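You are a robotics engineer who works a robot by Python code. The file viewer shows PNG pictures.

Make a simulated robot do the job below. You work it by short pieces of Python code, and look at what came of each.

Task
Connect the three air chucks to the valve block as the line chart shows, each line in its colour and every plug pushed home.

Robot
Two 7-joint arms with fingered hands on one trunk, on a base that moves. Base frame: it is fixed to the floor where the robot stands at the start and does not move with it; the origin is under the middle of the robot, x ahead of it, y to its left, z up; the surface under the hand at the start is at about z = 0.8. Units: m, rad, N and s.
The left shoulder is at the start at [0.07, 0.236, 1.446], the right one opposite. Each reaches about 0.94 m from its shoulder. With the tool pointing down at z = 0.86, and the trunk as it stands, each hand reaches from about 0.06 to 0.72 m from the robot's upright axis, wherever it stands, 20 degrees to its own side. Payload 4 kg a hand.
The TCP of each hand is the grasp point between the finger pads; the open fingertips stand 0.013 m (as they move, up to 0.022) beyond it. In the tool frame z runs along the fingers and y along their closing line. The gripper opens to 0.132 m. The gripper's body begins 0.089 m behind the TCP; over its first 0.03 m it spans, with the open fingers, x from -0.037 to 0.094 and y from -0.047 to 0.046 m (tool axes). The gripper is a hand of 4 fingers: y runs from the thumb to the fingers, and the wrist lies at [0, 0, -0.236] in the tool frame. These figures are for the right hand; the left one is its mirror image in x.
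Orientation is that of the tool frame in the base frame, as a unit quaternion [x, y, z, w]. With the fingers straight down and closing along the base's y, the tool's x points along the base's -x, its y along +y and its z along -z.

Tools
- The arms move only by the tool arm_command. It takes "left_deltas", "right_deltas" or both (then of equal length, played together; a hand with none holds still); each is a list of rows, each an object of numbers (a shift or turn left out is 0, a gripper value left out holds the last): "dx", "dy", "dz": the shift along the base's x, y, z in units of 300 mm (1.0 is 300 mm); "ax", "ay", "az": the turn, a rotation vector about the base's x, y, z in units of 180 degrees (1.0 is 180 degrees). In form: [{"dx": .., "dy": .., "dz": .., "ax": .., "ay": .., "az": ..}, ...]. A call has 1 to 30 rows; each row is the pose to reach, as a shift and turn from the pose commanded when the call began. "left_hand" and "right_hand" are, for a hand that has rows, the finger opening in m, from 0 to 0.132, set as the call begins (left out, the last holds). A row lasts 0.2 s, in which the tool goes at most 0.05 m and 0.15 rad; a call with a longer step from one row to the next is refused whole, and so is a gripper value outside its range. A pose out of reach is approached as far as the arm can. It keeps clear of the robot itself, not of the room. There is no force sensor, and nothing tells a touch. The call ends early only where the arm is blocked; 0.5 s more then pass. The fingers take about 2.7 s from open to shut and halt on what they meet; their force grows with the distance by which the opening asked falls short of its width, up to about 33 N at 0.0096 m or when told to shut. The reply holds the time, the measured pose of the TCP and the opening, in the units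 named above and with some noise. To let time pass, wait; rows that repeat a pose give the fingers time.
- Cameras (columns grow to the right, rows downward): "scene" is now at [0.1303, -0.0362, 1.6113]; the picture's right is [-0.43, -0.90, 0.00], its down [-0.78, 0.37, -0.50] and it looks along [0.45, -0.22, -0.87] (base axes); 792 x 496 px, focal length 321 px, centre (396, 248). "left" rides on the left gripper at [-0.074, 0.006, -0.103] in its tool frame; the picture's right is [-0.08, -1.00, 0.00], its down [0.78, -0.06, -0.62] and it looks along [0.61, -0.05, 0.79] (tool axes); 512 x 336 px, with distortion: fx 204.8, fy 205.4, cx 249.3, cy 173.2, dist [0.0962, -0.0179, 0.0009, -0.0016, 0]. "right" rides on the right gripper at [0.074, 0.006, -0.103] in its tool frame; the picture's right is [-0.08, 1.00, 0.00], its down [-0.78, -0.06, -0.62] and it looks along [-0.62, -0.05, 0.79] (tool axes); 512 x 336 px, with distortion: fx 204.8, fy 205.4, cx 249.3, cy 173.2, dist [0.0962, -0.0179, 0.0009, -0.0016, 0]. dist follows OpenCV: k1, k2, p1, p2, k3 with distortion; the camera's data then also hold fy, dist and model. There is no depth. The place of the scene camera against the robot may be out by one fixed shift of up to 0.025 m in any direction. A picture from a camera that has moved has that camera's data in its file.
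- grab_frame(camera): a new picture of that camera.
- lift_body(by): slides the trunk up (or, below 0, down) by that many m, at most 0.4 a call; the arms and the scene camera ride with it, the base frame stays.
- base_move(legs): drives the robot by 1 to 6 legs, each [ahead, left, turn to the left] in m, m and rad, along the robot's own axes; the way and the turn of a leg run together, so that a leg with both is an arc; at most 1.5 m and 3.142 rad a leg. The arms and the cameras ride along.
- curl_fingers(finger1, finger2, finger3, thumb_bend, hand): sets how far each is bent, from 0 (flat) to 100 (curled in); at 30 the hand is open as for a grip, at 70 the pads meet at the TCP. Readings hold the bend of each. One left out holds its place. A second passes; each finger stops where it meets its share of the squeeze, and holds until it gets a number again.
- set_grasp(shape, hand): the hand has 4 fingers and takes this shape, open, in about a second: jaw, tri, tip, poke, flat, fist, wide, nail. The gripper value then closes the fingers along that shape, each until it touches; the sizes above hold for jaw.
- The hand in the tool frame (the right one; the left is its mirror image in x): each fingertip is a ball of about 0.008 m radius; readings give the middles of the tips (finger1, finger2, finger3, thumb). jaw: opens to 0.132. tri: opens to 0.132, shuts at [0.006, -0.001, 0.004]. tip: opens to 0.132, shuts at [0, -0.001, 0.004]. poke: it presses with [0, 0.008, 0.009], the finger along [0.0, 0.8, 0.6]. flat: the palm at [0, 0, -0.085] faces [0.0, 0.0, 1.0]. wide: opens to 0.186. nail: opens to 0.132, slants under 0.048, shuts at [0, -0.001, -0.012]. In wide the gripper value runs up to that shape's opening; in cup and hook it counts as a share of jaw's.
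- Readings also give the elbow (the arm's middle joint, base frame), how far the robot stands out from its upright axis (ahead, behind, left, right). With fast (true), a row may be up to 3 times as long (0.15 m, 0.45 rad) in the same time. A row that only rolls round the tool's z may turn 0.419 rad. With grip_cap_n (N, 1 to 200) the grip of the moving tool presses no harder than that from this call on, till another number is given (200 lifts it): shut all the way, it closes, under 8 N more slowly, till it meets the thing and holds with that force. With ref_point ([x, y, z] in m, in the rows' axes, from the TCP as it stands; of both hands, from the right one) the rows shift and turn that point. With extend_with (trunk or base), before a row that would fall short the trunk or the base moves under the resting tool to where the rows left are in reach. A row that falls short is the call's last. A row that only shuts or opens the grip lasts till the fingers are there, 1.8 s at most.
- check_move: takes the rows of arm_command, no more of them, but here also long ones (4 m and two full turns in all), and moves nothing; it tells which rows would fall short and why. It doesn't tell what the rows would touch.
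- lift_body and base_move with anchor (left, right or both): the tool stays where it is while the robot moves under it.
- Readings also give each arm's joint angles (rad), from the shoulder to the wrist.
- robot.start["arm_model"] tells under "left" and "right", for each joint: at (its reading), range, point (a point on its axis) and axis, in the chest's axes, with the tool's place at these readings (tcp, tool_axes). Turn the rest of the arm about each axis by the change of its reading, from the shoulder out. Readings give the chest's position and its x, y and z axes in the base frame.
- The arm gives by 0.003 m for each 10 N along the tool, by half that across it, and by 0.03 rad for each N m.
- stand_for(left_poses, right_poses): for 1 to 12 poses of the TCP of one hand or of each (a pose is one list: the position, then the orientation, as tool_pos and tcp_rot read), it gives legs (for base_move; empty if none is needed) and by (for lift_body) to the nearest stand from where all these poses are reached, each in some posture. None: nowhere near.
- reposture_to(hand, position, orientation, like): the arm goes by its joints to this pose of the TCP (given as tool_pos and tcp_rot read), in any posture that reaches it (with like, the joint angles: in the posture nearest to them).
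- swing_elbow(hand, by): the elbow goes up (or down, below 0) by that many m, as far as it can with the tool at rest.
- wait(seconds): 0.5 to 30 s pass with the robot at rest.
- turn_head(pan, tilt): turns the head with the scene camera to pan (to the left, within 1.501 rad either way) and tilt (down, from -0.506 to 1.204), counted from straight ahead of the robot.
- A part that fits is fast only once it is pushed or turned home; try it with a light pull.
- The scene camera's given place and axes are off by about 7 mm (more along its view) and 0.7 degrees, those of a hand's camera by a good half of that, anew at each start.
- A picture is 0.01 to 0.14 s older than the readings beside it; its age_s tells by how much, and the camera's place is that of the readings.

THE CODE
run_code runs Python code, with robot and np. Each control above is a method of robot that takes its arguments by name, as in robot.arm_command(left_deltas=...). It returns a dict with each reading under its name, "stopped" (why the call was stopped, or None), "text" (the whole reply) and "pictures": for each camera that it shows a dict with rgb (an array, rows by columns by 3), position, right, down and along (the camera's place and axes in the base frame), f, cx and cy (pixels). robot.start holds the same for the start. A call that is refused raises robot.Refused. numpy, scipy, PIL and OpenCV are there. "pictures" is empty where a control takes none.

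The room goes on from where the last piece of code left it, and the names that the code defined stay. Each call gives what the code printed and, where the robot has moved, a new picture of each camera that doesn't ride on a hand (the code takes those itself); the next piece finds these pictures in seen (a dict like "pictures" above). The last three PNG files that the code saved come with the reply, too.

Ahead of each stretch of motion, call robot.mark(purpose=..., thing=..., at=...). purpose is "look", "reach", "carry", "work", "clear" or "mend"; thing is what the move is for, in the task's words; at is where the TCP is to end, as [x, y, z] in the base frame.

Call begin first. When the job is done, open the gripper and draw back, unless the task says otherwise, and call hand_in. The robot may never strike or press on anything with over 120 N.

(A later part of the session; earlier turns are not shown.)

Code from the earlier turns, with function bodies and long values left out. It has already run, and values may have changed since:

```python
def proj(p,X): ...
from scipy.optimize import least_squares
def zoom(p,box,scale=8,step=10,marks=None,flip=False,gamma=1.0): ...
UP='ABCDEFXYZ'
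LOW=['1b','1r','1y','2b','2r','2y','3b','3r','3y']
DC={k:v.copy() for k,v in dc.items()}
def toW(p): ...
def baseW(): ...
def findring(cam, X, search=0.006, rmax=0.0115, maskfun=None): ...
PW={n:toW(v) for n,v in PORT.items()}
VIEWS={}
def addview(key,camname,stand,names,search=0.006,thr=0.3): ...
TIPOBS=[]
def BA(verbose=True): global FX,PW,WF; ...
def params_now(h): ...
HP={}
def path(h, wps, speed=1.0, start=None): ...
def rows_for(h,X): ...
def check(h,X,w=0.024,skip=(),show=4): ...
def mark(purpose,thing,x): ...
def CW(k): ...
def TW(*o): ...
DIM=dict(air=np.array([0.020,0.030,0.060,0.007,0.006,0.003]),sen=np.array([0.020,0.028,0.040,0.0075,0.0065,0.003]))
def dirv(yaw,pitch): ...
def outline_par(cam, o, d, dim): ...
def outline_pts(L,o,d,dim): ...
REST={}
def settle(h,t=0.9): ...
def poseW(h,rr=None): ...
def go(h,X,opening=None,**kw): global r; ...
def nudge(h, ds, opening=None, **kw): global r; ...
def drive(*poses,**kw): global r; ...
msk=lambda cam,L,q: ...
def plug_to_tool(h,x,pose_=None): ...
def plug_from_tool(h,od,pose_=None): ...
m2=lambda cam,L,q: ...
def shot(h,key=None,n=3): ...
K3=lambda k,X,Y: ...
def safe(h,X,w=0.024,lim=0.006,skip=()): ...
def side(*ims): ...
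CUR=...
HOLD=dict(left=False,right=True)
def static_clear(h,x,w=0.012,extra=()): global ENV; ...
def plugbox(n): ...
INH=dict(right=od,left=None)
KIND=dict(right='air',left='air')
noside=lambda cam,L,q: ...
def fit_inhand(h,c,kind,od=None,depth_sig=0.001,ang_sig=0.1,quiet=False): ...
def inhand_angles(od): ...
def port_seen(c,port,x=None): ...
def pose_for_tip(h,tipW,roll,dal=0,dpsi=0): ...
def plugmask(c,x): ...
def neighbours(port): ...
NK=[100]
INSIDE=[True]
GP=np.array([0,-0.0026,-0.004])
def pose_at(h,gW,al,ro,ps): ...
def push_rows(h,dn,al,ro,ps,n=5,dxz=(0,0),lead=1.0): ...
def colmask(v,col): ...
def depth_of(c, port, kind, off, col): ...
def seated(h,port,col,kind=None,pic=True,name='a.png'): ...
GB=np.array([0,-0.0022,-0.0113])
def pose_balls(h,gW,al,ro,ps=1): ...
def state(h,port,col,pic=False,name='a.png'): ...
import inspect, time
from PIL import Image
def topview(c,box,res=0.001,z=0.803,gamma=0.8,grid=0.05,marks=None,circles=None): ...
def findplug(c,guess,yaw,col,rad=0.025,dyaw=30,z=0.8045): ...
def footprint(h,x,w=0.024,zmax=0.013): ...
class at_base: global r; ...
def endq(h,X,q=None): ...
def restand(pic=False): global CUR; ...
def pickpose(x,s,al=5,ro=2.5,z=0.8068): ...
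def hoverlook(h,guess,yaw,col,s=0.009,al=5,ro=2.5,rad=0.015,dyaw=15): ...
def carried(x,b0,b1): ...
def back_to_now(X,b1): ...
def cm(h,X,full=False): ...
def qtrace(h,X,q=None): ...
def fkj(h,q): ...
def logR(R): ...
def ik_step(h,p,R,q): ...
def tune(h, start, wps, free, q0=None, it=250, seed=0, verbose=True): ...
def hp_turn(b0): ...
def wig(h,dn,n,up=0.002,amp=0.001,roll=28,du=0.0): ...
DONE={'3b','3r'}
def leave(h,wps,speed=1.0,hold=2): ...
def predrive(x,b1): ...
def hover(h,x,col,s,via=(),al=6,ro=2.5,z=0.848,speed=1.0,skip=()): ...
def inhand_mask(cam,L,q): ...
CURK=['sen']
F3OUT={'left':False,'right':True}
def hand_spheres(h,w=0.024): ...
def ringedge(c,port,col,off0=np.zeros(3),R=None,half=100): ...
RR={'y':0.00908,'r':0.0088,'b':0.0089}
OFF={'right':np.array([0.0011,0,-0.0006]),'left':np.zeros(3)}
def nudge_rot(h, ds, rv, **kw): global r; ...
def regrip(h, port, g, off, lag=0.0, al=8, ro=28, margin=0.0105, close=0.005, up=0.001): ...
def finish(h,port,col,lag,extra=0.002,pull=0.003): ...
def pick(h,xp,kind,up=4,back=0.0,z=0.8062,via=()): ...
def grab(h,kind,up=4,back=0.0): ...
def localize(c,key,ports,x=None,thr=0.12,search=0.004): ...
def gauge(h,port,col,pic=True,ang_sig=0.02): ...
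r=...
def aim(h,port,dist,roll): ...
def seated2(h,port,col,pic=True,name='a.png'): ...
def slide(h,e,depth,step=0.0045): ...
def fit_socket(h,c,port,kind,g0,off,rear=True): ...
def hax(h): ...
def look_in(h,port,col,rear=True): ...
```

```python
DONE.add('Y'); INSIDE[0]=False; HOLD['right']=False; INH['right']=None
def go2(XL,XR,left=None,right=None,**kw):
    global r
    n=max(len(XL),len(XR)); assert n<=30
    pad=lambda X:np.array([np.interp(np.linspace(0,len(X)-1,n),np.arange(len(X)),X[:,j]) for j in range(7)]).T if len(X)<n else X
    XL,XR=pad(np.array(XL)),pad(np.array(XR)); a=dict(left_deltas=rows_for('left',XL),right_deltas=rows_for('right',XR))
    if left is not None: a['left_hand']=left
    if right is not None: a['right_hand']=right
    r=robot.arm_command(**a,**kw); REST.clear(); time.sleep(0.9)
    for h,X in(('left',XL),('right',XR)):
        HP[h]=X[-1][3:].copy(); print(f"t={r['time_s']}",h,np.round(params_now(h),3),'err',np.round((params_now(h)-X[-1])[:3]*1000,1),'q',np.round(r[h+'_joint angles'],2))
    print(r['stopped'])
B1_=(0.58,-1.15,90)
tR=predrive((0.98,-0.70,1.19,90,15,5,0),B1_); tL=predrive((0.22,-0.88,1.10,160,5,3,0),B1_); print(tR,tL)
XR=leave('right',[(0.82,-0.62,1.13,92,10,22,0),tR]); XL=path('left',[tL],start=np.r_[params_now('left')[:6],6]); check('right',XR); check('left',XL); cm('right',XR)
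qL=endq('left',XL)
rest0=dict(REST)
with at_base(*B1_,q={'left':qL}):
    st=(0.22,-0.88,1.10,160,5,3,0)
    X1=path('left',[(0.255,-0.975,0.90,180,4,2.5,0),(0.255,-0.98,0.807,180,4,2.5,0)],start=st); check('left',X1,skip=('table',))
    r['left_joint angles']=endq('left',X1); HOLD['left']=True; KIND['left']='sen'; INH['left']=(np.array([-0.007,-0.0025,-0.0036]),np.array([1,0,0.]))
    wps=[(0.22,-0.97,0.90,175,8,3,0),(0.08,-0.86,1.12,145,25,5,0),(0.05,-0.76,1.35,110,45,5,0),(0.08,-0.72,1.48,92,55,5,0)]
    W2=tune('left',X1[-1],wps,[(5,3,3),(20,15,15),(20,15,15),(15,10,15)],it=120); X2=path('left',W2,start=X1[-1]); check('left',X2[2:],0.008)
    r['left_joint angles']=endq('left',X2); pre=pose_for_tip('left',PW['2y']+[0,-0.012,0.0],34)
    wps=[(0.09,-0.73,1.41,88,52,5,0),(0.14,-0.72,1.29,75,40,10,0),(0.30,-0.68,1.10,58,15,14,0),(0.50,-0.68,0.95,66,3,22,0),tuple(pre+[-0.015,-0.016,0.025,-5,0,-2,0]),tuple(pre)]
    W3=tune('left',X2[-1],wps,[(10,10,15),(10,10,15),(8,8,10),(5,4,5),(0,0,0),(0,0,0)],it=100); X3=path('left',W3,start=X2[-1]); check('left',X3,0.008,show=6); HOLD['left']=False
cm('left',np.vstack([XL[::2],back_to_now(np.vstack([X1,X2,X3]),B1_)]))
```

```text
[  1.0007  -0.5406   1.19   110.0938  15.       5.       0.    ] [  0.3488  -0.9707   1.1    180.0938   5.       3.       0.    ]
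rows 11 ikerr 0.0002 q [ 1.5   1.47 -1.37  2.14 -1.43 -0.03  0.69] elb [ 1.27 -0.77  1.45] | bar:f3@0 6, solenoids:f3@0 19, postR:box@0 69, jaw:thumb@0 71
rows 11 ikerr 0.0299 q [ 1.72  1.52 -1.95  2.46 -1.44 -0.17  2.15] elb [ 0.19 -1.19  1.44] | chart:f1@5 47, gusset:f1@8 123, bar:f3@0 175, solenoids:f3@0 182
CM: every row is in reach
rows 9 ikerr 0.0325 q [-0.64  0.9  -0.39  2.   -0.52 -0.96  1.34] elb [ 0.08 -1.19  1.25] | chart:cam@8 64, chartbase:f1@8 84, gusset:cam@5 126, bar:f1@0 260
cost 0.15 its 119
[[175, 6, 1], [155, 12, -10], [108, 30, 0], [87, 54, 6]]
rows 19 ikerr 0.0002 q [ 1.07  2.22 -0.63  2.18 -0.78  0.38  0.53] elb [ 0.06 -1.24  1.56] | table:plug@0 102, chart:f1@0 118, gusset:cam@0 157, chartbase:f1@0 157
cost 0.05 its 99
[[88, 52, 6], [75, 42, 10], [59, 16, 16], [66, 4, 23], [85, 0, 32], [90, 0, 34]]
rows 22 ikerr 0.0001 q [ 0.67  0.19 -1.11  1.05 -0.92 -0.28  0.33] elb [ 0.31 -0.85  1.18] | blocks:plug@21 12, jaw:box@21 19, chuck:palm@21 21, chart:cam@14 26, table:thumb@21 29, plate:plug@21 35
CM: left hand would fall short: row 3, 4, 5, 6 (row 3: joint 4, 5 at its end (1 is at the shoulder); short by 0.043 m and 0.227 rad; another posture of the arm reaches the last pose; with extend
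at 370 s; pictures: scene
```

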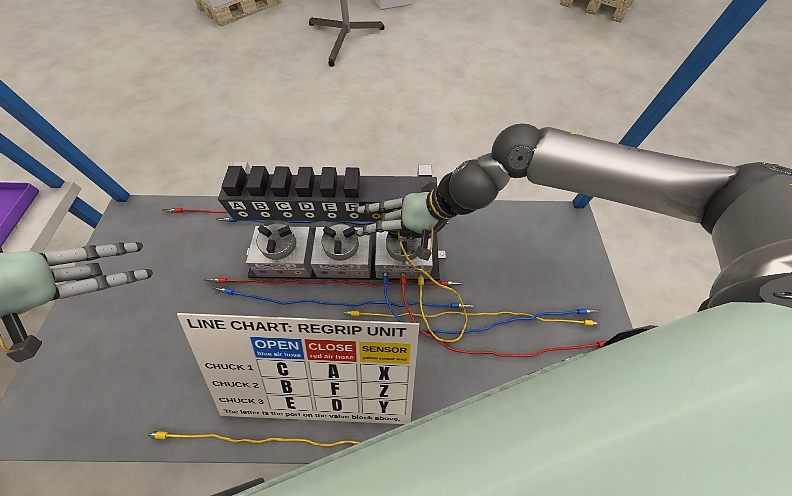

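```python
st=(0.17,-0.86,0.98,160,4,3,0); tL=predrive(st,B1_); print(tL)
XL=path('left',[tL]); bL=check('left',XL); qL=endq('left',XL)
with at_base(*B1_,q={'left':qL}):
    X1=path('left',[(0.25,-0.975,0.88,180,4,2.5,0),(0.255,-0.98,0.807,180,4,2.5,0)],start=st); check('left',X1,skip=('table',))
if cm('left',np.vstack([XL,back_to_now(np.vstack([X1,X2,X3]),B1_)])) and min(v[0] for v in bL.values())>0.02:
    mark('clear','yellow sensor lead',tR); go2(XL,XR,right=0.024)
    mark('reach','yellow sensor lead',np.array([0.255,-0.98,0.81]))
    b0=baseW(); drive(B1_); hp_turn(b0); restand(); r=robot.turn_head(pan=0,tilt=1.1); REST.clear()
    cs=shot('scene','s_d'); addview('s_d','scene',CUR,[n for n in list(UP)+LOW if n not in DONE]); BA(False); REST.clear()
    c=shot('left'); x=findplug(c,np.array([0.265,-0.98]),180,'y',0.025); topview(c,(0.1,0.4,-1.1,-0.85),0.0006,marks=[x[:2]]).save('a.png')
```

```text
[  0.295   -0.9691   0.98   180.0938   4.       3.       0.    ]
rows 11 ikerr 0.0002 q [ 1.43  1.54 -2.1   2.24 -0.98 -0.48  1.8 ] elb [ 0.2  -1.2   1.42] | chart:f1@4 16, gusset:f1@6 110, table:thumb@10 173, bar:f3@0 173
rows 7 ikerr 0.0001 q [ 0.92  1.06 -2.36  2.01 -0.25 -0.82  2.11] elb [ 0.05 -0.94  1.31] | chart:cam@6 64, chartbase:f1@6 84, gusset:cam@3 130, blocks:f1@0 238
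CM: every row is in reach
at 370 s; pictures: scene
```

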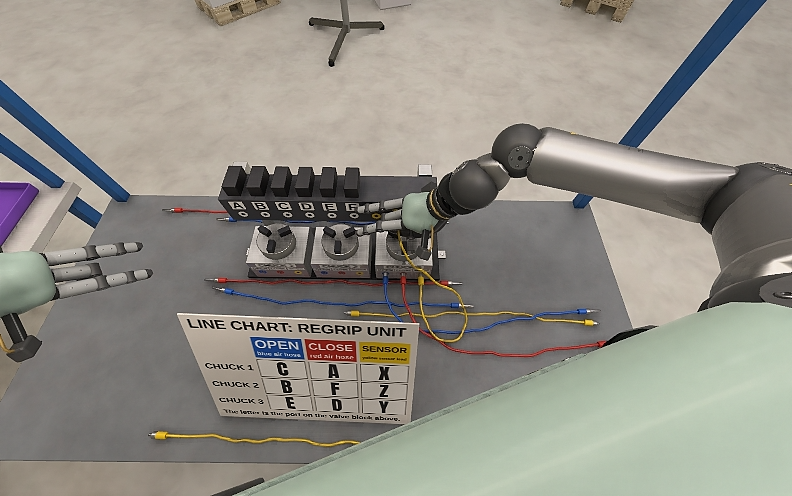

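```python
XL=path('left',[(0.23,-0.88,1.08,152,12,2,0),tL]); bL=check('left',XL)
if cm('left',np.vstack([XL,back_to_now(X1,B1_)])) and min(v[0] for v in bL.values())>0.025:
    mark('clear','yellow sensor lead',tR); go2(XL,XR,right=0.024)
    mark('reach','yellow sensor lead',np.array([0.255,-0.98,0.81]))
    b0=baseW(); drive(B1_); hp_turn(b0); restand(); r=robot.turn_head(pan=0,tilt=1.1); REST.clear()
    cs=shot('scene','s_d'); addview('s_d','scene',CUR,[n for n in list(UP)+LOW if n not in DONE]); BA(False); REST.clear()
    c=shot('left'); x=findplug(c,np.array([0.265,-0.98]),180,'y',0.025); topview(c,(0.1,0.4,-1.1,-0.85),0.0006,marks=[x[:2]]).save('a.png')
```

```text
rows 11 ikerr 0.0 q [ 1.45  1.54 -2.12  2.24 -0.98 -0.48  1.8 ] elb [ 0.2  -1.2   1.42] | chart:f1@10 52, gusset:cam@10 119, table:thumb@10 173, bar:f3@0 176
CM: every row is in reach
t=373.6 left [  0.296  -0.967   0.98  179.971   3.978   2.867   0.   ] err [ 0.6  2.1 -0.3] q [ 1.42  1.55 -2.08  2.25 -1.   -0.48  1.8 ]
t=373.6 right [  1.002  -0.543   1.19  110.005  14.79    5.062   0.   ] err [ 1.1 -2.2  0. ] q [ 1.4   1.48 -1.25  2.16 -1.45 -0.03  0.7 ]
None
base [ 0.5796 -1.1512  1.5747] None
A [-0.4 -1.4] 0.05 | B [-0.4 -1.3] 0.04 | C [-0.2 -1.4] 0.04 | D [-0.2 -1.2] 0.03 | E [-0.2 -1.5] 0.04 | F [-0.1 -1.3] 0.04 | X [-0.  -1.4] 0.04 | Z [ 0.1 -1.4] 0.05 | 1b [-0.6 -2.2] 0.12 | 1r [-0.6 -1.8] 0.05 | 1y [-0.4 -0.8] 0.09 | 2b [-0.7 -2.3] 0.1 | 2r [-0.6 -2.1] 0.04 | 2y [-0.3 -1. ] 0.06 | 
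stand [-3.   8.2  4.8] rms 0.8
plug [ 0.244  -1.0067  0.8045] yaw 149.9 | coarse [ 0.24  -1.005] 150 score 0.0 sd [0.57 0.83]
at 377 s; pictures: scene, a.png
```

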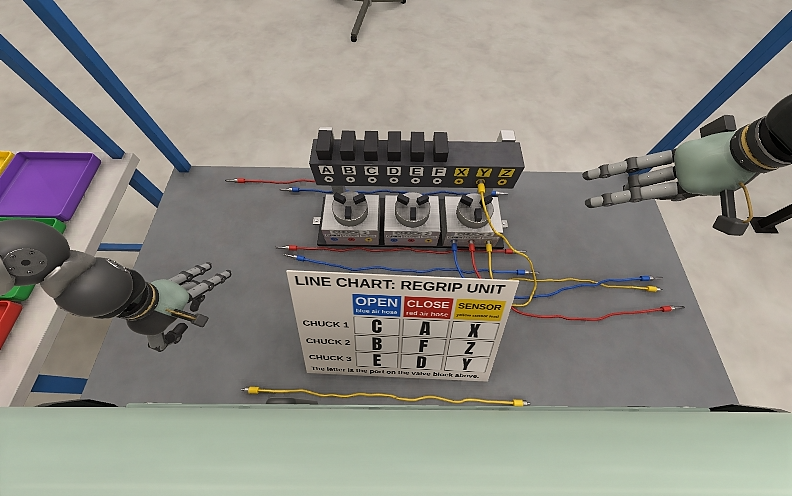

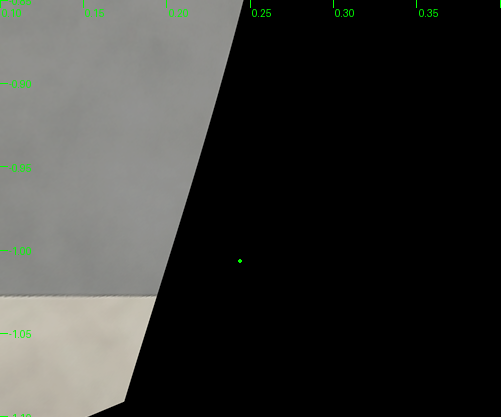

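```python
cs=CW('s_d'); x=findplug(cs,np.array([0.265,-0.98]),180,'y',0.015,10)
x,xp=hover('left',x,'y',0.0095,via=[],al=4,ro=2.5)
```

```text
plug [ 0.267  -0.981   0.8045] yaw 177.4 | coarse [ 0.265  -0.9815] 180 score 9.9 sd [0.46 0.56]
CM: every row is in reach
rows 6 ikerr 0.0 q [ 0.97  1.16 -2.32  2.15 -0.35 -0.87  2.06] elb [ 0.03 -0.96  1.34] | table:thumb@5 41, chart:f1@5 77, chartbase:f1@5 90, gusset:cam@3 135
t=379.3 left [  0.2562  -0.9791   0.8477 177.1237   4.0768   2.3313   0.    ] err mm [-1.3  1.4 -0.3] w 0.0243 elb [ 0.03 -0.99  1.34] q [ 0.79  1.23 -2.11  2.15 -0.39 -0.87  1.98] []
plug [ 0.2653 -0.9821  0.8042] yaw 178.8 | coarse [ 0.264  -0.9825] 177 score 12.3 sd [0.36 0.15]
pick [  0.2558  -0.9819   0.8068 178.83     4.       2.5      0.    ] now [  0.2562  -0.9791   0.8477 177.1237   4.0768   2.3313   0.    ]
at 379 s; pictures: scene, a.png
```

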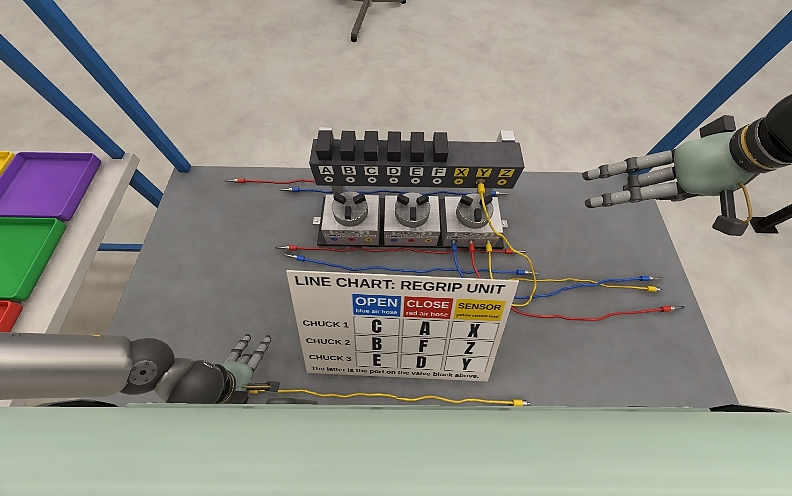

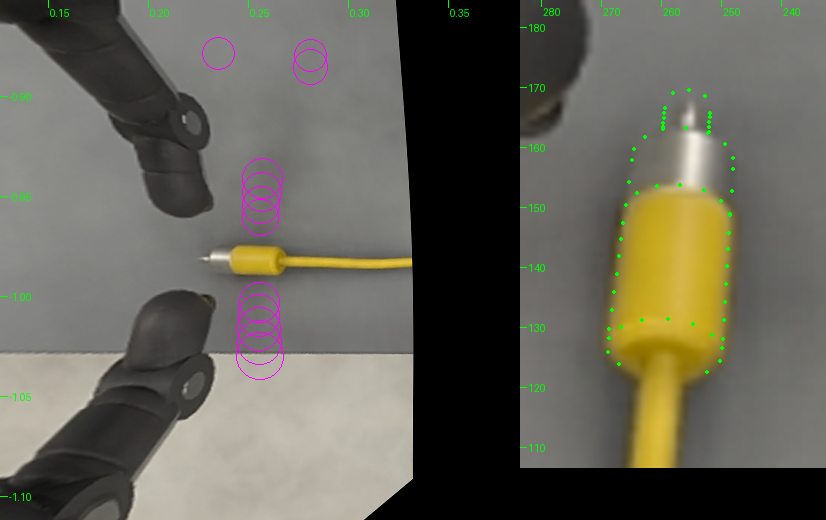

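```python
def pick(h,xp,kind,up=4,back=0.0,z=0.8062,via=()):
    xp=xp.copy(); xp[2]=z; a=params_now(h); xp[3]=(xp[3]-a[3]+180)%360-180+a[3]; hv=xp.copy(); hv[2]=z+0.028
    X=path(h,list(via)+([hv] if a[2]>z+0.05 else [])+[xp],speed=0.6)
    if not(cm(h,X) and safe(h,X,skip=('table','chartbase'),lim=0.003)): return False
    go(h,X); return grab(h,kind,up,back)
pick('left',xp,'sen')
```

```text
CM: every row is in reach
rows 3 ikerr 0.0001 q [ 0.73  1.13 -2.12  2.01 -0.29 -0.83  1.98] elb [ 0.04 -0.98  1.3 ] | chart:cam@2 66, gusset:cam@0 139, plate:f1@1 271, blocks:f1@0 279
t=380.4 left [  0.2568  -0.9831   0.8051 178.9605   3.7516   2.3478   0.    ] err mm [ 0.9 -1.2 -1.1] w 0.0247 elb [ 0.04 -0.98  1.31] q [ 0.72  1.14 -2.11  2.02 -0.28 -0.83  1.96] []
t=381.5 left [  0.2567  -0.9835   0.805  178.953    3.7237   2.3109   0.    ] asked [0 0 0] moved [-0.1 -0.3 -0.1] w 0.0122 None []
t=382.8 left [  0.2564  -0.9834   0.8382 178.9793   3.8611   2.4627   0.    ] asked [ 0.  0. 32.] moved [-0.3  0.  33.2] w 0.0096 None []
in hand: s 0.0051 at [ 0.     -0.0029 -0.0038] alpha 1.8 psi -1.0 | yaw,pitch [178.    2.1]
[[-0.0229, 0.0869, 0.0003], [0.0003, 0.0109, -0.0113], [0.0227, 0.0857, -0.0001], [-0.0009, -0.0158, -0.0134]] [17.0, 73.0, 18.0, 55.0]
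at 383 s; pictures: scene, a.png
```

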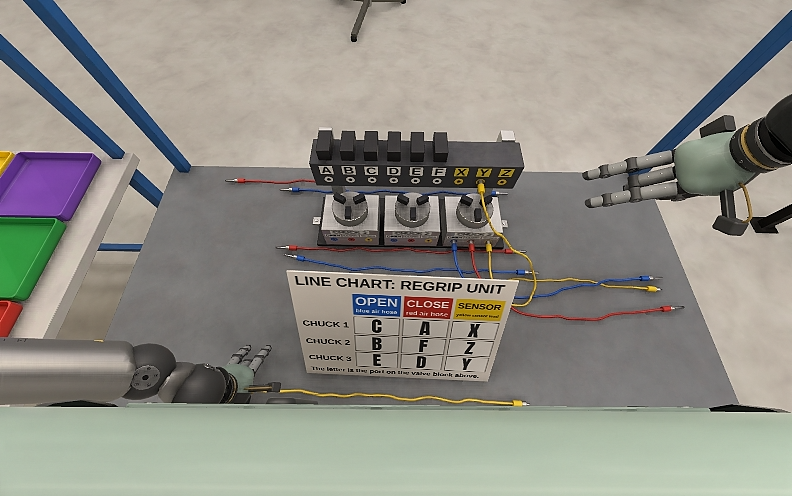

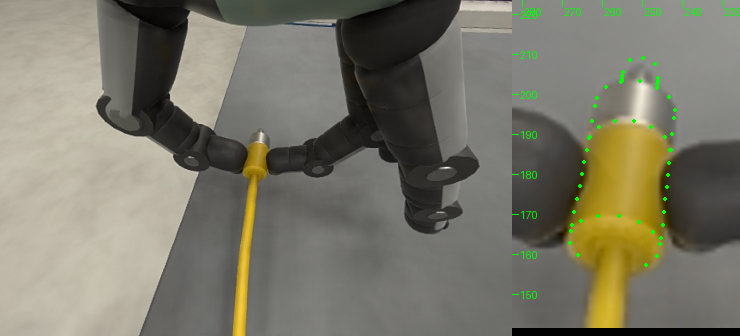

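```python
mark('carry','yellow sensor lead',PW['2y']+[0,-0.045,0])
xs=params_now('left'); wps=[(0.19,-0.97,0.90,175,6,2,0),(0.02,-0.90,1.10,150,20,0,0),(0.0,-0.80,1.34,112,38,2,0),(0.09,-0.715,1.485,90,54,5,0)]
W2=tune('left',xs,wps,[(5,3,3),(15,12,12),(20,15,15),(15,8,12)],it=120); X=path('left',W2,speed=0.75)
if cm('left',X) and safe('left',X,0.008,lim=0.015):
    go('left',X,opening=0.0,grip_cap_n=15)
    ims=[Image.fromarray(shot('scene',n=1)['rgb']).crop((0,120,396,420)) for i in range(3)]; side(*ims).save('a.png')
```

```text
cost 0.06 its 119
[[176, 5, 2], [150, 18, -2], [107, 38, 10], [90, 57, 6]]
CM: every row is in reach
rows 27 ikerr 0.0002 q [ 1.44  1.96 -0.69  2.2  -1.17  0.22  0.54] elb [ 0.02 -1.19  1.48] | table:f1@0 38, chart:cam@0 91, chartbase:f1@0 102, gusset:cam@0 146
t=388.8 left [ 0.0894 -0.7133  1.4835 89.497  56.4619  6.5866  0.    ] err mm [-0.6  1.7 -1.5] w 0.0068 elb [ 0.02 -1.19  1.48] q [ 1.42  1.97 -0.67  2.19 -1.16  0.24  0.54] []
at 392 s; pictures: scene, a.png
```

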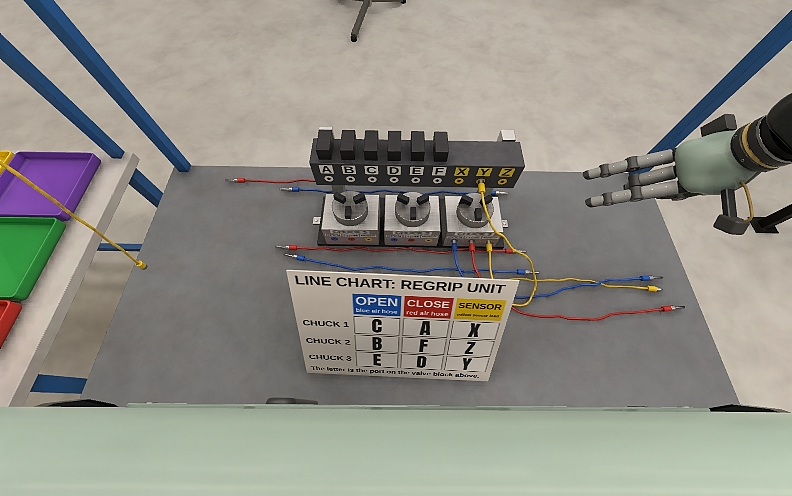

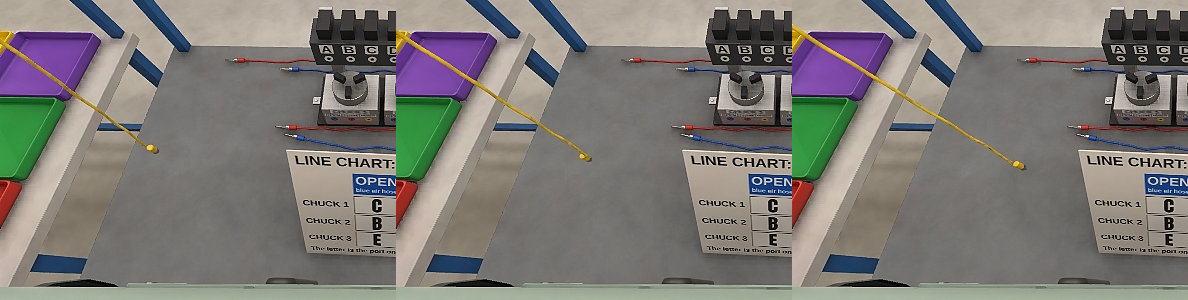

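```python
xs=params_now('left'); pre=pose_for_tip('left',PW['2y']+[0,-0.012,0.0],35)
wps=[(0.09,-0.725,1.41,88,52,5,0),(0.14,-0.715,1.29,75,40,10,0),(0.30,-0.675,1.10,58,15,14,0),(0.50,-0.675,0.95,66,3,22,0),tuple(pre+[-0.015,-0.014,0.025,-5,0,-2,0]),tuple(pre)]
W3=tune('left',xs,wps,[(10,10,15),(10,10,15),(8,8,10),(5,4,5),(0,0,0),(0,0,0)],it=100); X=path('left',W3,speed=0.7)
if cm('left',X) and safe('left',X,0.008,lim=0.008):
    go('left',X); r=robot.curl_fingers(finger3=0,hand='left'); REST.clear(); F3OUT['left']=True; print(r['left_fingertips'])
    e,off,x,c=gauge('left','2y','y')
```

```text
cost 0.05 its 99
[[88, 52, 5], [75, 40, 10], [58, 15, 14], [66, 3, 22], [85, 0, 33], [90, 0, 35]]
CM: every row is in reach
rows 31 ikerr 0.0 q [ 0.8   0.23 -1.38  1.09 -0.79 -0.11  0.51] elb [ 0.29 -0.83  1.21] | blocks:plug@30 12, jaw:box@30 21, chuck:palm@30 23, table:thumb@30 29
t=404.1 left [ 0.6594 -0.6554  0.8497 89.9941 -0.0802 35.1025  0.    ] err mm [ 0.3  0.5 -1.2] w 0.0063 elb [ 0.28 -0.83  1.21] q [ 0.8   0.25 -1.39  1.13 -0.79 -0.12  0.52] []
[[-0.0234, 0.0775, 0.0029], [0.0008, 0.0108, -0.0103], [0.023, 0.0992, -0.0093], [0.0008, -0.0141, -0.0126]]
in hand: s 0.0066 at [ 0.     -0.0025 -0.0037] alpha 1.2 psi -0.8 | yaw,pitch [88.6 -0.5]
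rings ['2r', '2y'] offset mm [0.9 3.  1.6] res 0.15
edge off [0.8 3.  1.5] 0.09
l155 tip-port mm [ 2.  -9.9  0.2]
at 405 s; pictures: scene, a.png
```

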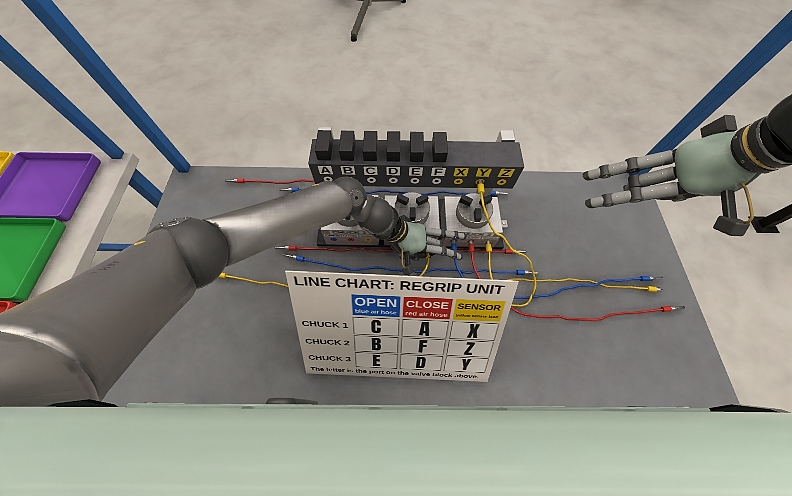

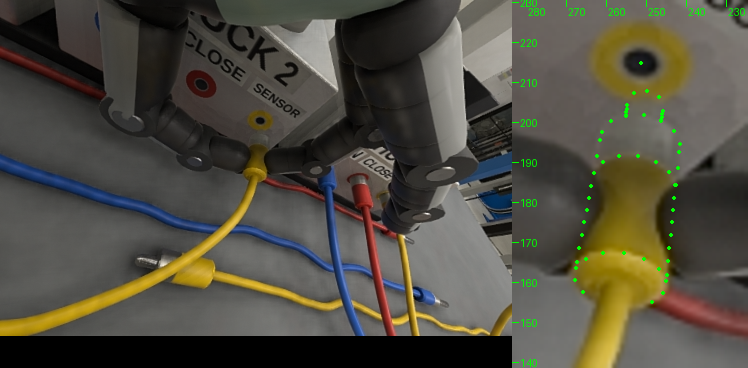

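```python
print([(k,v['stand'],len(v['obs'])) for k,v in VIEWS.items() if v['cam']=='left' and v['obs']], [(h,np.round(X_,4),uv,sg) for h,X_,uv,sg in TIPOBS], DC)
p_,R_=poseW('left'); print('pose cam',np.round(p_,4),'reading',np.round(toW(r['left_tool_pos']),4))
# free depth fit of the held plug, from its apparent size
for hh,key in(('left','l155'),):
    cc=CW(key); x2,od2=fit_inhand(hh,cc,'sen',od=INH[hh],depth_sig=0.01,ang_sig=0.01)
a=np.array(r['left_fingertips']); uv=proj(c,p_+a@R_.T); print(uv)
zoom(c,(195,140,320,215),9,flip=True,gamma=0.6,marks=np.vstack([proj(c,p_+R_@a[i]+rr*(np.cos(t)*c['right']+np.sin(t)*c['down'])) for i,rr in((1,.008),(3,.009)) for t in np.linspace(0,6.28,24)])).save('a.png')
cr=CW('r137'); zoom(cr,(180,140,305,215),9,flip=True,gamma=0.6).save('b.png')
```

```text
[('l10', 4, 10), ('l7', 3, 4), ('l11', 4, 2), ('l14', 4, 2), ('l15', 4, 1), ('l155', 9, 2)] [('right', array([ 0.0002, -0.025 ,  0.004 ]), array([205.125, 159.75 ]), 0.8), ('right', array([-0.0005,  0.0226,  0.0048]), array([281.375, 154.875]), 0.8), ('left', array([ 0.0002, -0.0755,  0.004 ]), array([368.1, 170.9]), 1.0), ('left', array([0.0002, 0.074 , 0.005 ]), array([131.5, 153.9]), 1.0)] {'scene': array([-0.0074, -0.0073,  0.0023, -0.0144,  0.0046, -0.0134]), 'right': array([ 0.0016,  0.0012,  0.0045, -0.0046,  0.0018, -0.0029]), 'left': array([-0.001 ,  0.0003, -0.0035,  0.0023,  0.0012, -0.0042])}
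pose cam [ 0.6666 -0.6552  0.841 ] reading [ 0.667  -0.6532  0.8441]
in hand: s 0.006 at [ 0.     -0.0026 -0.0029] alpha 0.3 psi -0.6 | yaw,pitch [89.3  0. ]
[[110.638  116.5598]
 [233.0466 175.2354]
 [ 86.9176 193.3266]
 [274.8017 180.396 ]]
at 405 s; pictures: a.png, b.png
```

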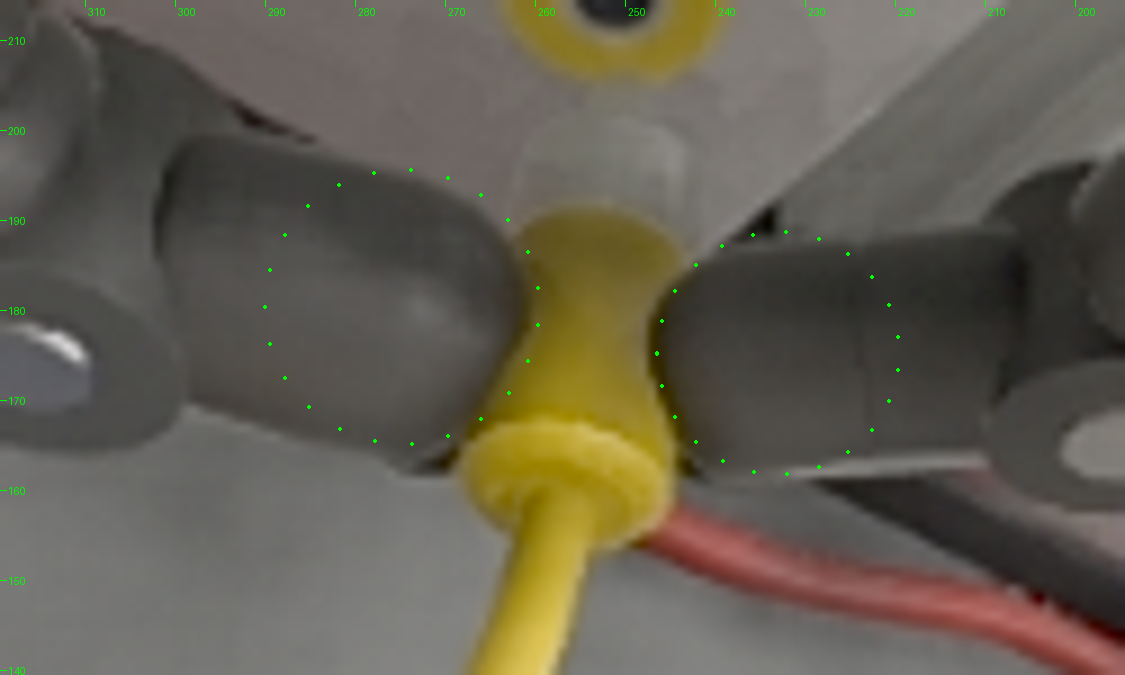

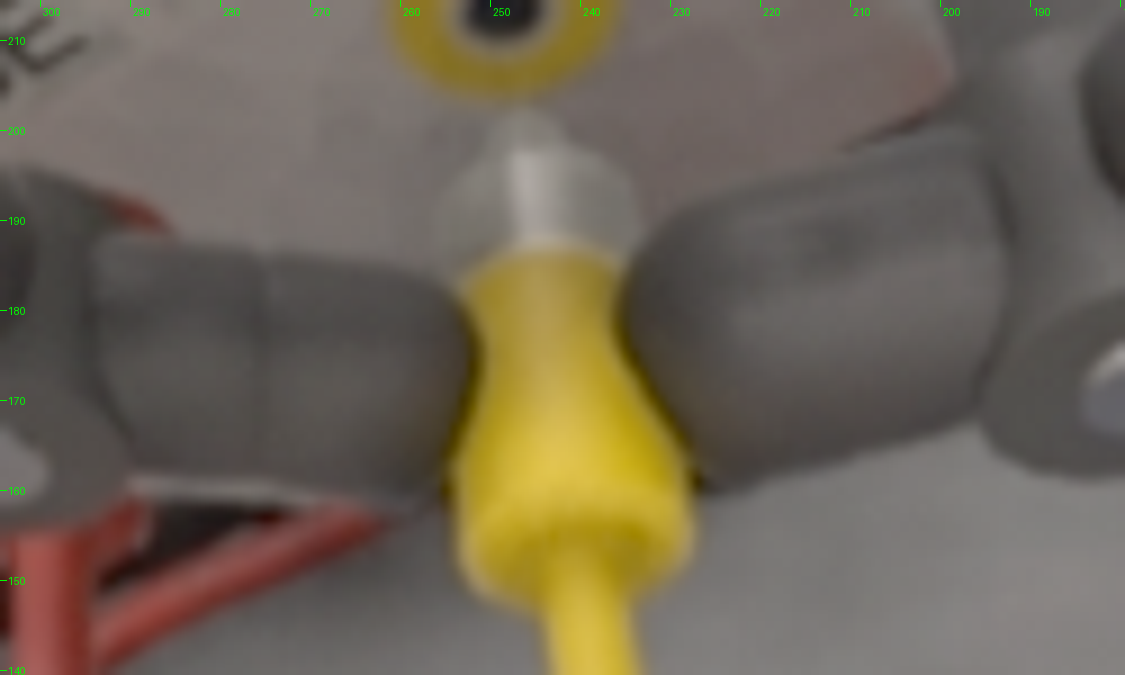

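```python
mark('work','yellow sensor lead',PW['2y']+[0,-0.025,0])
def approach(h,port,col,e,dist=0.002):
    d=np.array([-e[0],-dist-e[1],-e[2]]); nudge(h,[d*0.5,d*0.9,d]); return gauge(h,port,col)
e,off,x,c=approach('left','2y','y',e)
INSIDE[0]=True
for dn in(0.006,0.009,0.012):
    a=params_now('left'); a[:3]+=off+[0,dn,0]; print(dn,static_clear('left',a,0.008))
INSIDE[0]=False
```

```text
t=406.5 left [ 0.6572 -0.6478  0.8506 90.0191 -0.0222 35.1079  0.    ] asked [-2.   7.9 -0.2] moved [-2.3  7.3  0.8] w 0.081 None []
in hand: s 0.0066 at [ 0.     -0.0026 -0.0037] alpha 0.6 psi -0.9 | yaw,pitch [89.  0.]
rings ['2r'] offset mm [0.4 0.7 2. ] res 0.02
edge off [-0.5  0.7  1.8] 0.19
l156 tip-port mm [-1.9 -4.7  1.6]
0.006 blocks:palm 6, chuck:palm 10, chuck:f3 13, jaw:box 14, chuck:palm 22
0.009 blocks:palm 4, chuck:palm 7, chuck:f3 10, jaw:box 12, chuck:palm 19
0.012 blocks:palm 2, chuck:palm 4, chuck:f3 8, jaw:palm 10, chuck:palm 16
at 407 s; pictures: scene, a.png
```

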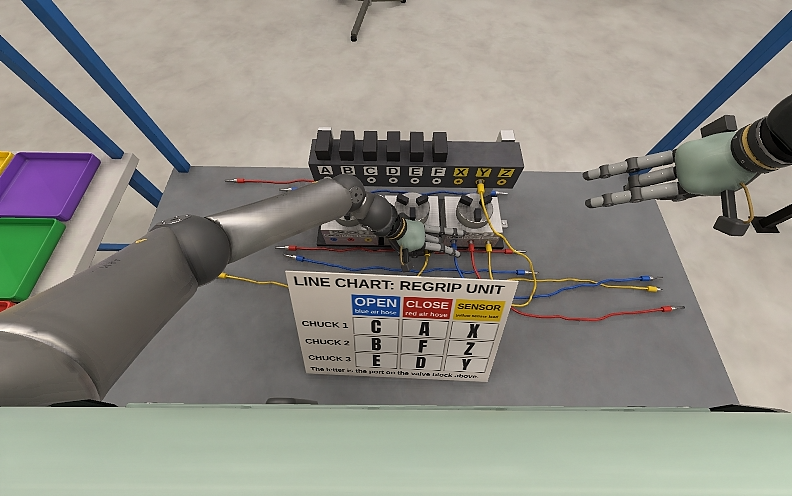

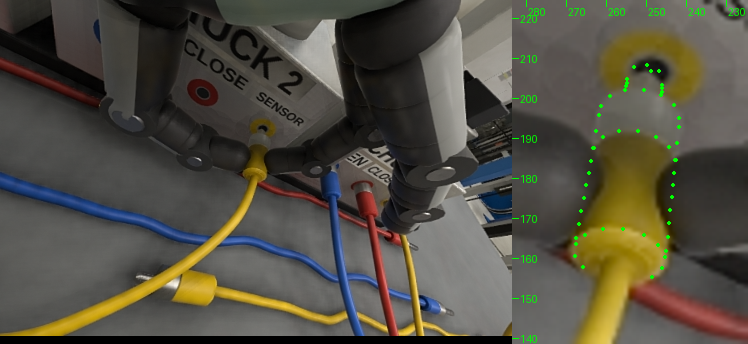

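```python
RRU={'y':0.0098}
def locate(h,c,port,col,x=None,half=100,key=None):
    obs={}; mf=plugmask(c,x) if x is not None else None; o0=OFF[h]
    for n in (LOW if port in LOW else list(UP)):
        uv0=proj(c,PW[n])[0]
        if n in DONE or abs(PW[n][0]-PW[port][0])>0.21 or not(14<uv0[0]<498 and 14<uv0[1]<322) or (n==port and INSIDE[0]): continue
        uv,d,q=findring(c,PW[n]-o0,0.004,maskfun=mf)
        if q<0.12 and np.abs(d).max()<5.5: obs[n]=(uv,0.15 if n!=port else 0.2)
    if port not in obs and port in LOW:
        o2,_,q=ringedge(c,port,col,o0,R=RR[col],half=half)
        if q<0.3: obs[port]=(proj(c,PW[port]-o2)[0],0.3)
    if not obs: print('no rings'); return o0
    Xs=np.array([PW[n] for n in obs]); uv=np.array([v[0] for v in obs.values()]); sg=np.array([v[1] for v in obs.values()])[:,None]
    s=least_squares(lambda t:np.r_[((proj(c,Xs-t/1000)-uv)/sg).ravel(),(t-o0*500)/np.array([3,2,2])],o0*1000,loss='soft_l1',f_scale=2)
    sd=np.sqrt(np.diag(np.linalg.inv(s.jac.T@s.jac))); print('rings',list(obs),'off',np.round(s.x,1),'sd',np.round(sd,1),'res',np.round(np.abs(s.fun[:-3]).max(),1)); OFF[h]=s.x/1000; return s.x/1000
def gauge(h,port,col,pic=True,ang_sig=0.02):
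    NK[0]+=1; key=h[0]+str(NK[0]); c=shot(h,key); CURK[0]=KIND[h]
    x,od=fit_inhand(h,c,KIND[h],od=INH[h],ang_sig=ang_sig,depth_sig=0.0005); INH[h]=od
    off=locate(h,c,port,col,x); e=x[:3]+x[7]*dirv(*x[3:5])+off-PW[port]; print(key,'tip-port mm',np.round(e*1000,1))
    if pic:
        M=np.vstack([proj(c,outline_pts(outline_par(c,x[:3],dirv(*x[3:5]),x[5:]),x[:3],dirv(*x[3:5]),x[5:])[0]),proj(c,[PW[port]-off])])
        lo=np.floor(M.min(0)-16).astype(int); hi=np.ceil(M.max(0)+16).astype(int)
        side(Image.fromarray(c['rgb']).rotate(180),zoom(c,(lo[0],lo[1],hi[0],hi[1]),4,flip=True,gamma=0.7,marks=M)).save('a.png')
    return e,off,x,c
def seated2(h,port,col,pic=True,name='a.png'):
    kind='sen' if col=='y' else 'air'; NK[0]+=1; key=h[0]+str(NK[0]); c=shot(h,key); INSIDE[0]=True
    x=np.r_[PW[port]+[0,-0.04,0],np.pi/2,0,DIM[kind]]; x[6]=0.03; x[7]=0.04; off=locate(h,c,port,col,x,half=85)
    g,q=depth_of(c,port,kind,off,col); x=np.r_[PW[port]-off+[0,-g-DIM[kind][1],0],np.pi/2,0,DIM[kind]]; p,R=poseW(h)
    print(key,port,'gap mm',round(g*1000,1),'q',round(q,2),'| G',np.round((p+R@GP+off-PW[port])*1000,1),'balls',np.round((p+R@GB+off-PW[port])*1000,1))
    if pic:
        L=outline_par(c,x[:3],dirv(*x[3:5]),x[5:]); an=np.linspace(0,6.28,16); M=np.vstack([proj(c,outline_pts(L[L[:,0]<2],x[:3],dirv(*x[3:5]),x[5:])[0]),proj(c,PW[port]-off+0.009*np.c_[np.cos(an),0*an,np.sin(an)])])
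        lo=np.floor(M.min(0)-12).astype(int); hi=np.ceil(M.max(0)+12).astype(int); bx=(lo[0],lo[1],hi[0],hi[1])
        side(zoom(c,bx,5,flip=True,gamma=0.6),zoom(c,bx,5,flip=True,gamma=0.6,marks=M)).save(name)
    return g,off,c
OFF['left']=np.array([0.0009,0.003,0.0016]); e,off,x,c=gauge('left','2y','y')
```

```text
in hand: s 0.0066 at [ 0.     -0.0026 -0.0038] alpha 0.6 psi -0.9 | yaw,pitch [88.9 -0.1]
rings ['2r', '2y'] off [0.6 3.1 0. ] sd [0.1 0.6 0.5] res 0.2
l157 tip-port mm [-0.8 -2.3 -0.2]
at 407 s; pictures: a.png
```

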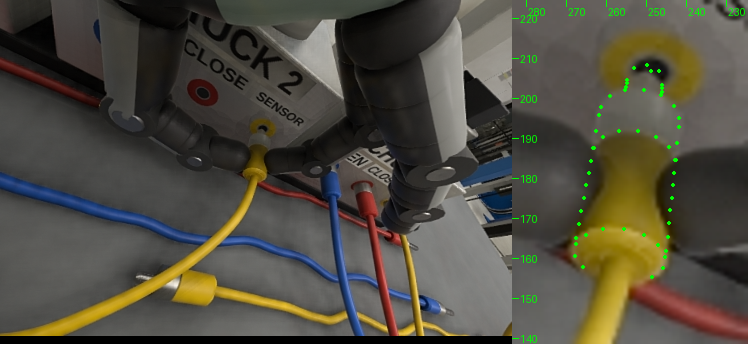

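```python
lag=slide('left',e,0.0115,0.003); g,off,c=seated2('left','2y','y'); print(lag)
```

```text
t=408.1 left [ 0.6602 -0.636   0.8489 89.9566 -0.1375 35.0805  0.    ] asked [ 0.8 13.8  0.2] moved [ 3.  11.9 -1.6] w 0.0812 None []
rings ['2r', '2y'] off [-0.8  2.6  0.7] sd [0.1 0.5 0.4] res 0.1
l158 2y gap mm 4.6 q 0.52 | G [  0.  -23.4  -1. ] balls [ -3.9 -23.3   5.2]
0.0019630841977663262
at 408 s; pictures: scene, a.png
```

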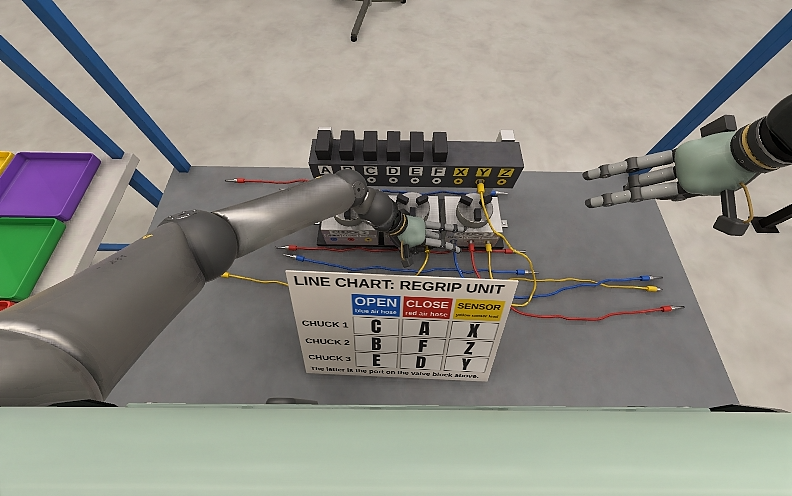

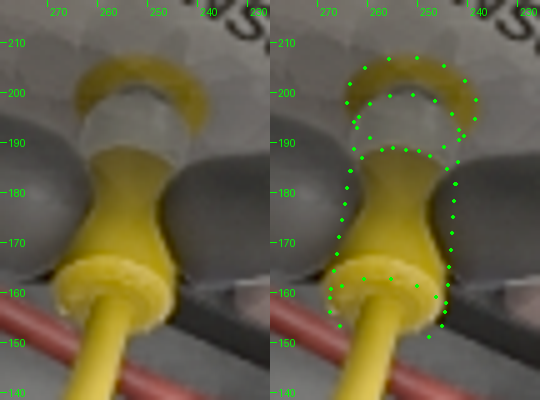

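```python
def press(h,dn,n,roll,**kw):
    p0,R0=poseW(h); nudge(h,wig(h,dn,n,roll=roll,**kw)); p1,R1=poseW(h); return dn-(p1+R1@GP-p0-R0@GP)[1]
lag+=press('left',0.0035,5,35,up=0.0,amp=0.0007); g,off,c=seated2('left','2y','y'); print(lag); xs_=fit_socket('left',c,'2y','sen',g,off)
```

```text
t=409.6 left [ 0.6594 -0.636   0.8482 89.886   0.0126 35.1015  0.    ] asked [0.  3.5 0. ] moved [-0.8  0.  -0.7] w 0.0812 None []
rings ['2r', '2y'] off [0.1 3.4 1.1] sd [0.1 0.5 0.4] res 0.4
l159 2y gap mm 4.2 q 0.52 | G [  0.2 -22.6  -1.3] balls [ -3.6 -22.5   4.9]
0.005446168089672191
gap 3.7 yaw,pitch [90.6  2.4] +- [0.8 1.1] rear [  0.2 -32.6  -1.5]
gap 3.6 yaw,pitch [90.8  2.9] +- [0.8 1.1] rear [  0.3 -32.5  -1.8]
gap 4.3 yaw,pitch [86.8  2.3] +- [0.8 1.2] rear [ -1.7 -33.2  -1.3]
at 410 s; pictures: scene, a.png
```

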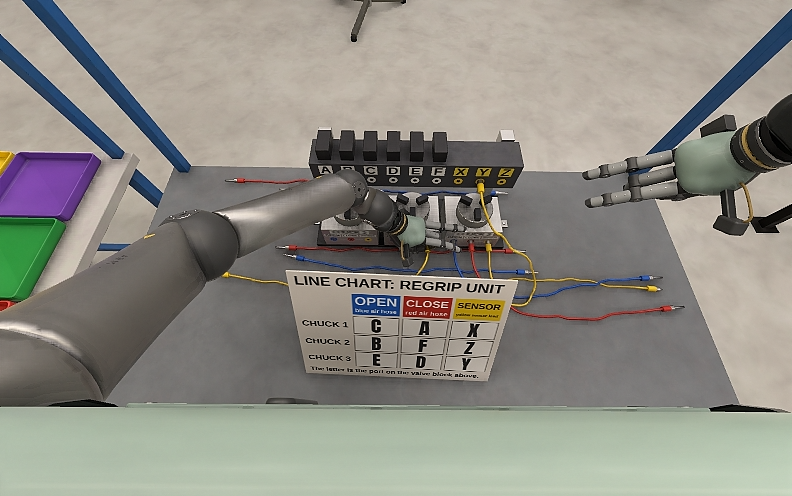

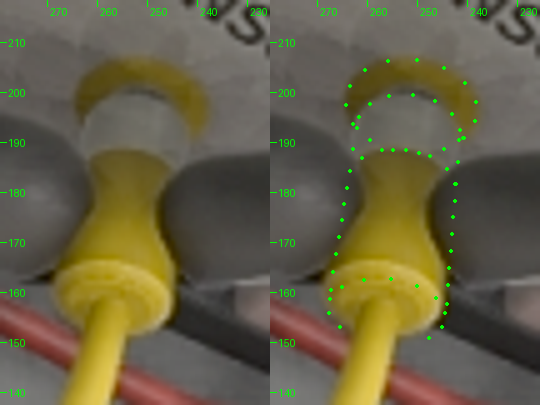

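```python
def regrip(h,port,g,off,lag=0.0,al=8,ro=28,margin=0.011,close=0.002,up=-0.004):
    if lag>0.002: nudge(h,[[0,-lag*0.6,0],[0,-lag,0]])
    s=1 if h=='right' else -1; a=params_now(h); p,R=poseW(h); ey,ez=hax(h)
    # lengthwise from the picture, sideways from where the plug sits in the hand
    tgt=p+R@GP; tgt[1]=PW[port][1]-off[1]-(g+0.029+margin); tgt[[0,2]]=0.5*tgt[[0,2]]+0.5*(PW[port]-off)[[0,2]]; tgt[2]+=up
    b=pose_balls(h,tgt,al,ro); rows=[a,a]
    for kn,kd,ks in((0.05,0.45,1),(0.4,0.8,1),(0.8,1,1),(1,1,0.6)):
        m=a+(b-a)*kd; m[1]=a[1]+(b[1]-a[1])*kn; m[:3]-=ey*0.0025*ks; rows.append(m)
    HOLD[h]=False; F3OUT[h]=False; go(h,np.array(rows),opening=0.020,grip_cap_n=200)
    nudge(h,[ey*0.0007,ey*0.0015,ey*0.0015],opening=close); print(r[h+'_fingertips'])
regrip('left','2y',0.004,off,lag=lag-0.001,ro=30); g,off,c,xf=look_in('left','2y','y')
```

```text
t=410.3 left [ 0.659  -0.636   0.8487 89.9088  0.0673 35.1608  0.    ] asked [ 0.  -4.4  0. ] moved [-0.4 -0.1  0.5] w 0.0812 None []
t=413.1 left [ 0.6596 -0.6552  0.8397 89.5625  8.0297 29.7846  1.    ] err mm [-2.2  2.3  1.8] w 0.0201 elb [ 0.28 -0.84  1.2 ] q [ 0.76  0.27 -1.43  1.24 -0.66 -0.34  0.52] []
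t=415.0 left [ 0.6625 -0.657   0.8388 89.7163  7.9017 29.8536  1.    ] asked [ 1.2 -0.   0.9] moved [ 2.9 -1.8 -0.9] w 0.0003 None []
[[-0.0232, 0.0912, -0.0037], [0.0001, 0.006, -0.0112], [0.0233, 0.0946, -0.0058], [0.0003, -0.0097, -0.0145]]
rings ['2r', '2y'] off [0.8 3.6 1.2] sd [0.1 0.7 0.4] res 0.3
l160 2y gap mm 4.6 q 0.43 | G [  3.4 -42.3 -10.7] balls [  0.1 -43.3  -4.3]
gap 4.2 yaw,pitch [89.4  1.6] +- [0.5 0.7] rear [ -0.4 -33.2  -0.9]
gap 5.1 yaw,pitch [87.2 -2.7] +- [0.5 0.7] rear [ -1.6 -34.    1.6]
gap 4.1 yaw,pitch [89.5  1.7] +- [0.5 0.7] rear [ -0.4 -33.1  -1. ]
at 415 s; pictures: scene, a.png
```

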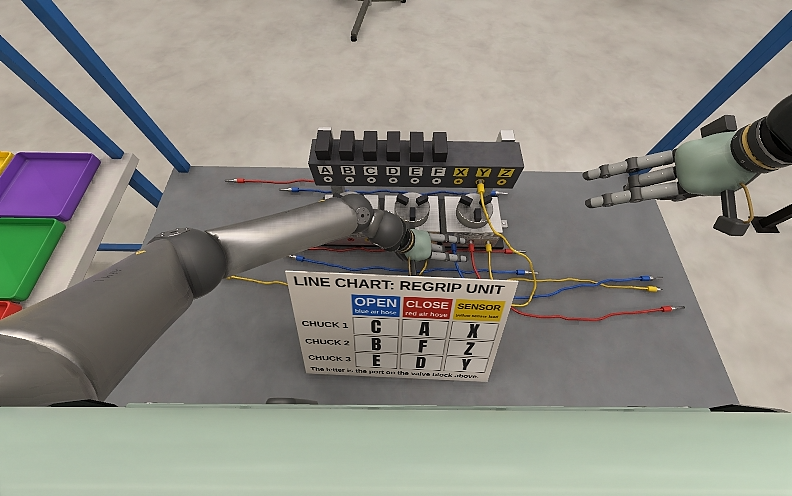

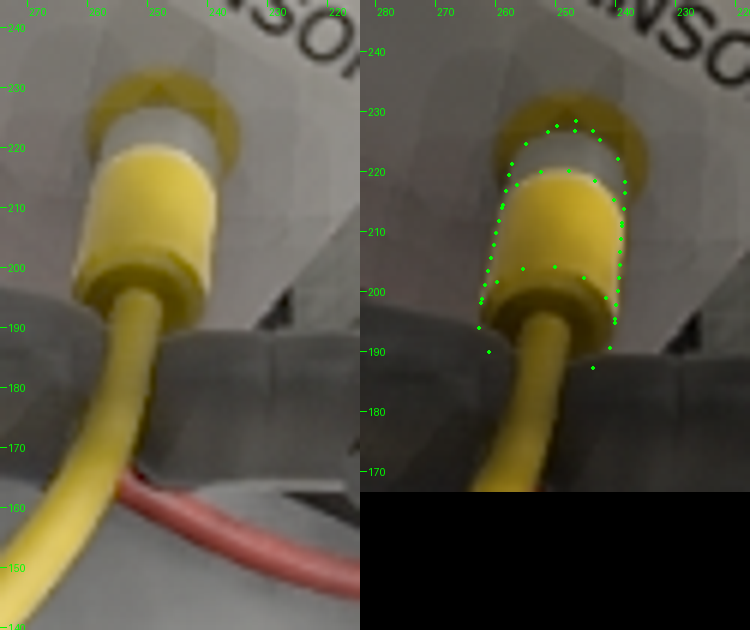

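```python
lag=press('left',0.0145,7,30,up=0.002,amp=0.0007,du=-0.0006); g,off,c=seated2('left','2y','y'); print(lag,r['left_fingertips'])
```

```text
t=416.9 left [ 0.6626 -0.649   0.84   89.609   7.7073 29.8399  1.    ] asked [-0.6 14.5  2. ] moved [0.  8.  1.1] w 0.0004 None []
rings ['2r', '2y'] off [0.7 2.9 1. ] sd [0.1 0.6 0.4] res 0.5
l161 2y gap mm -0.6 q 0.41 | G [  3.3 -35.1  -9.8] balls [  0.  -36.   -3.3]
0.006551311780549796 [[-0.0228, 0.0766, 0.004], [0.0001, 0.006, -0.0112], [0.0234, 0.0777, 0.0042], [0.0003, -0.0097, -0.0145]]
at 417 s; pictures: scene, a.png
```

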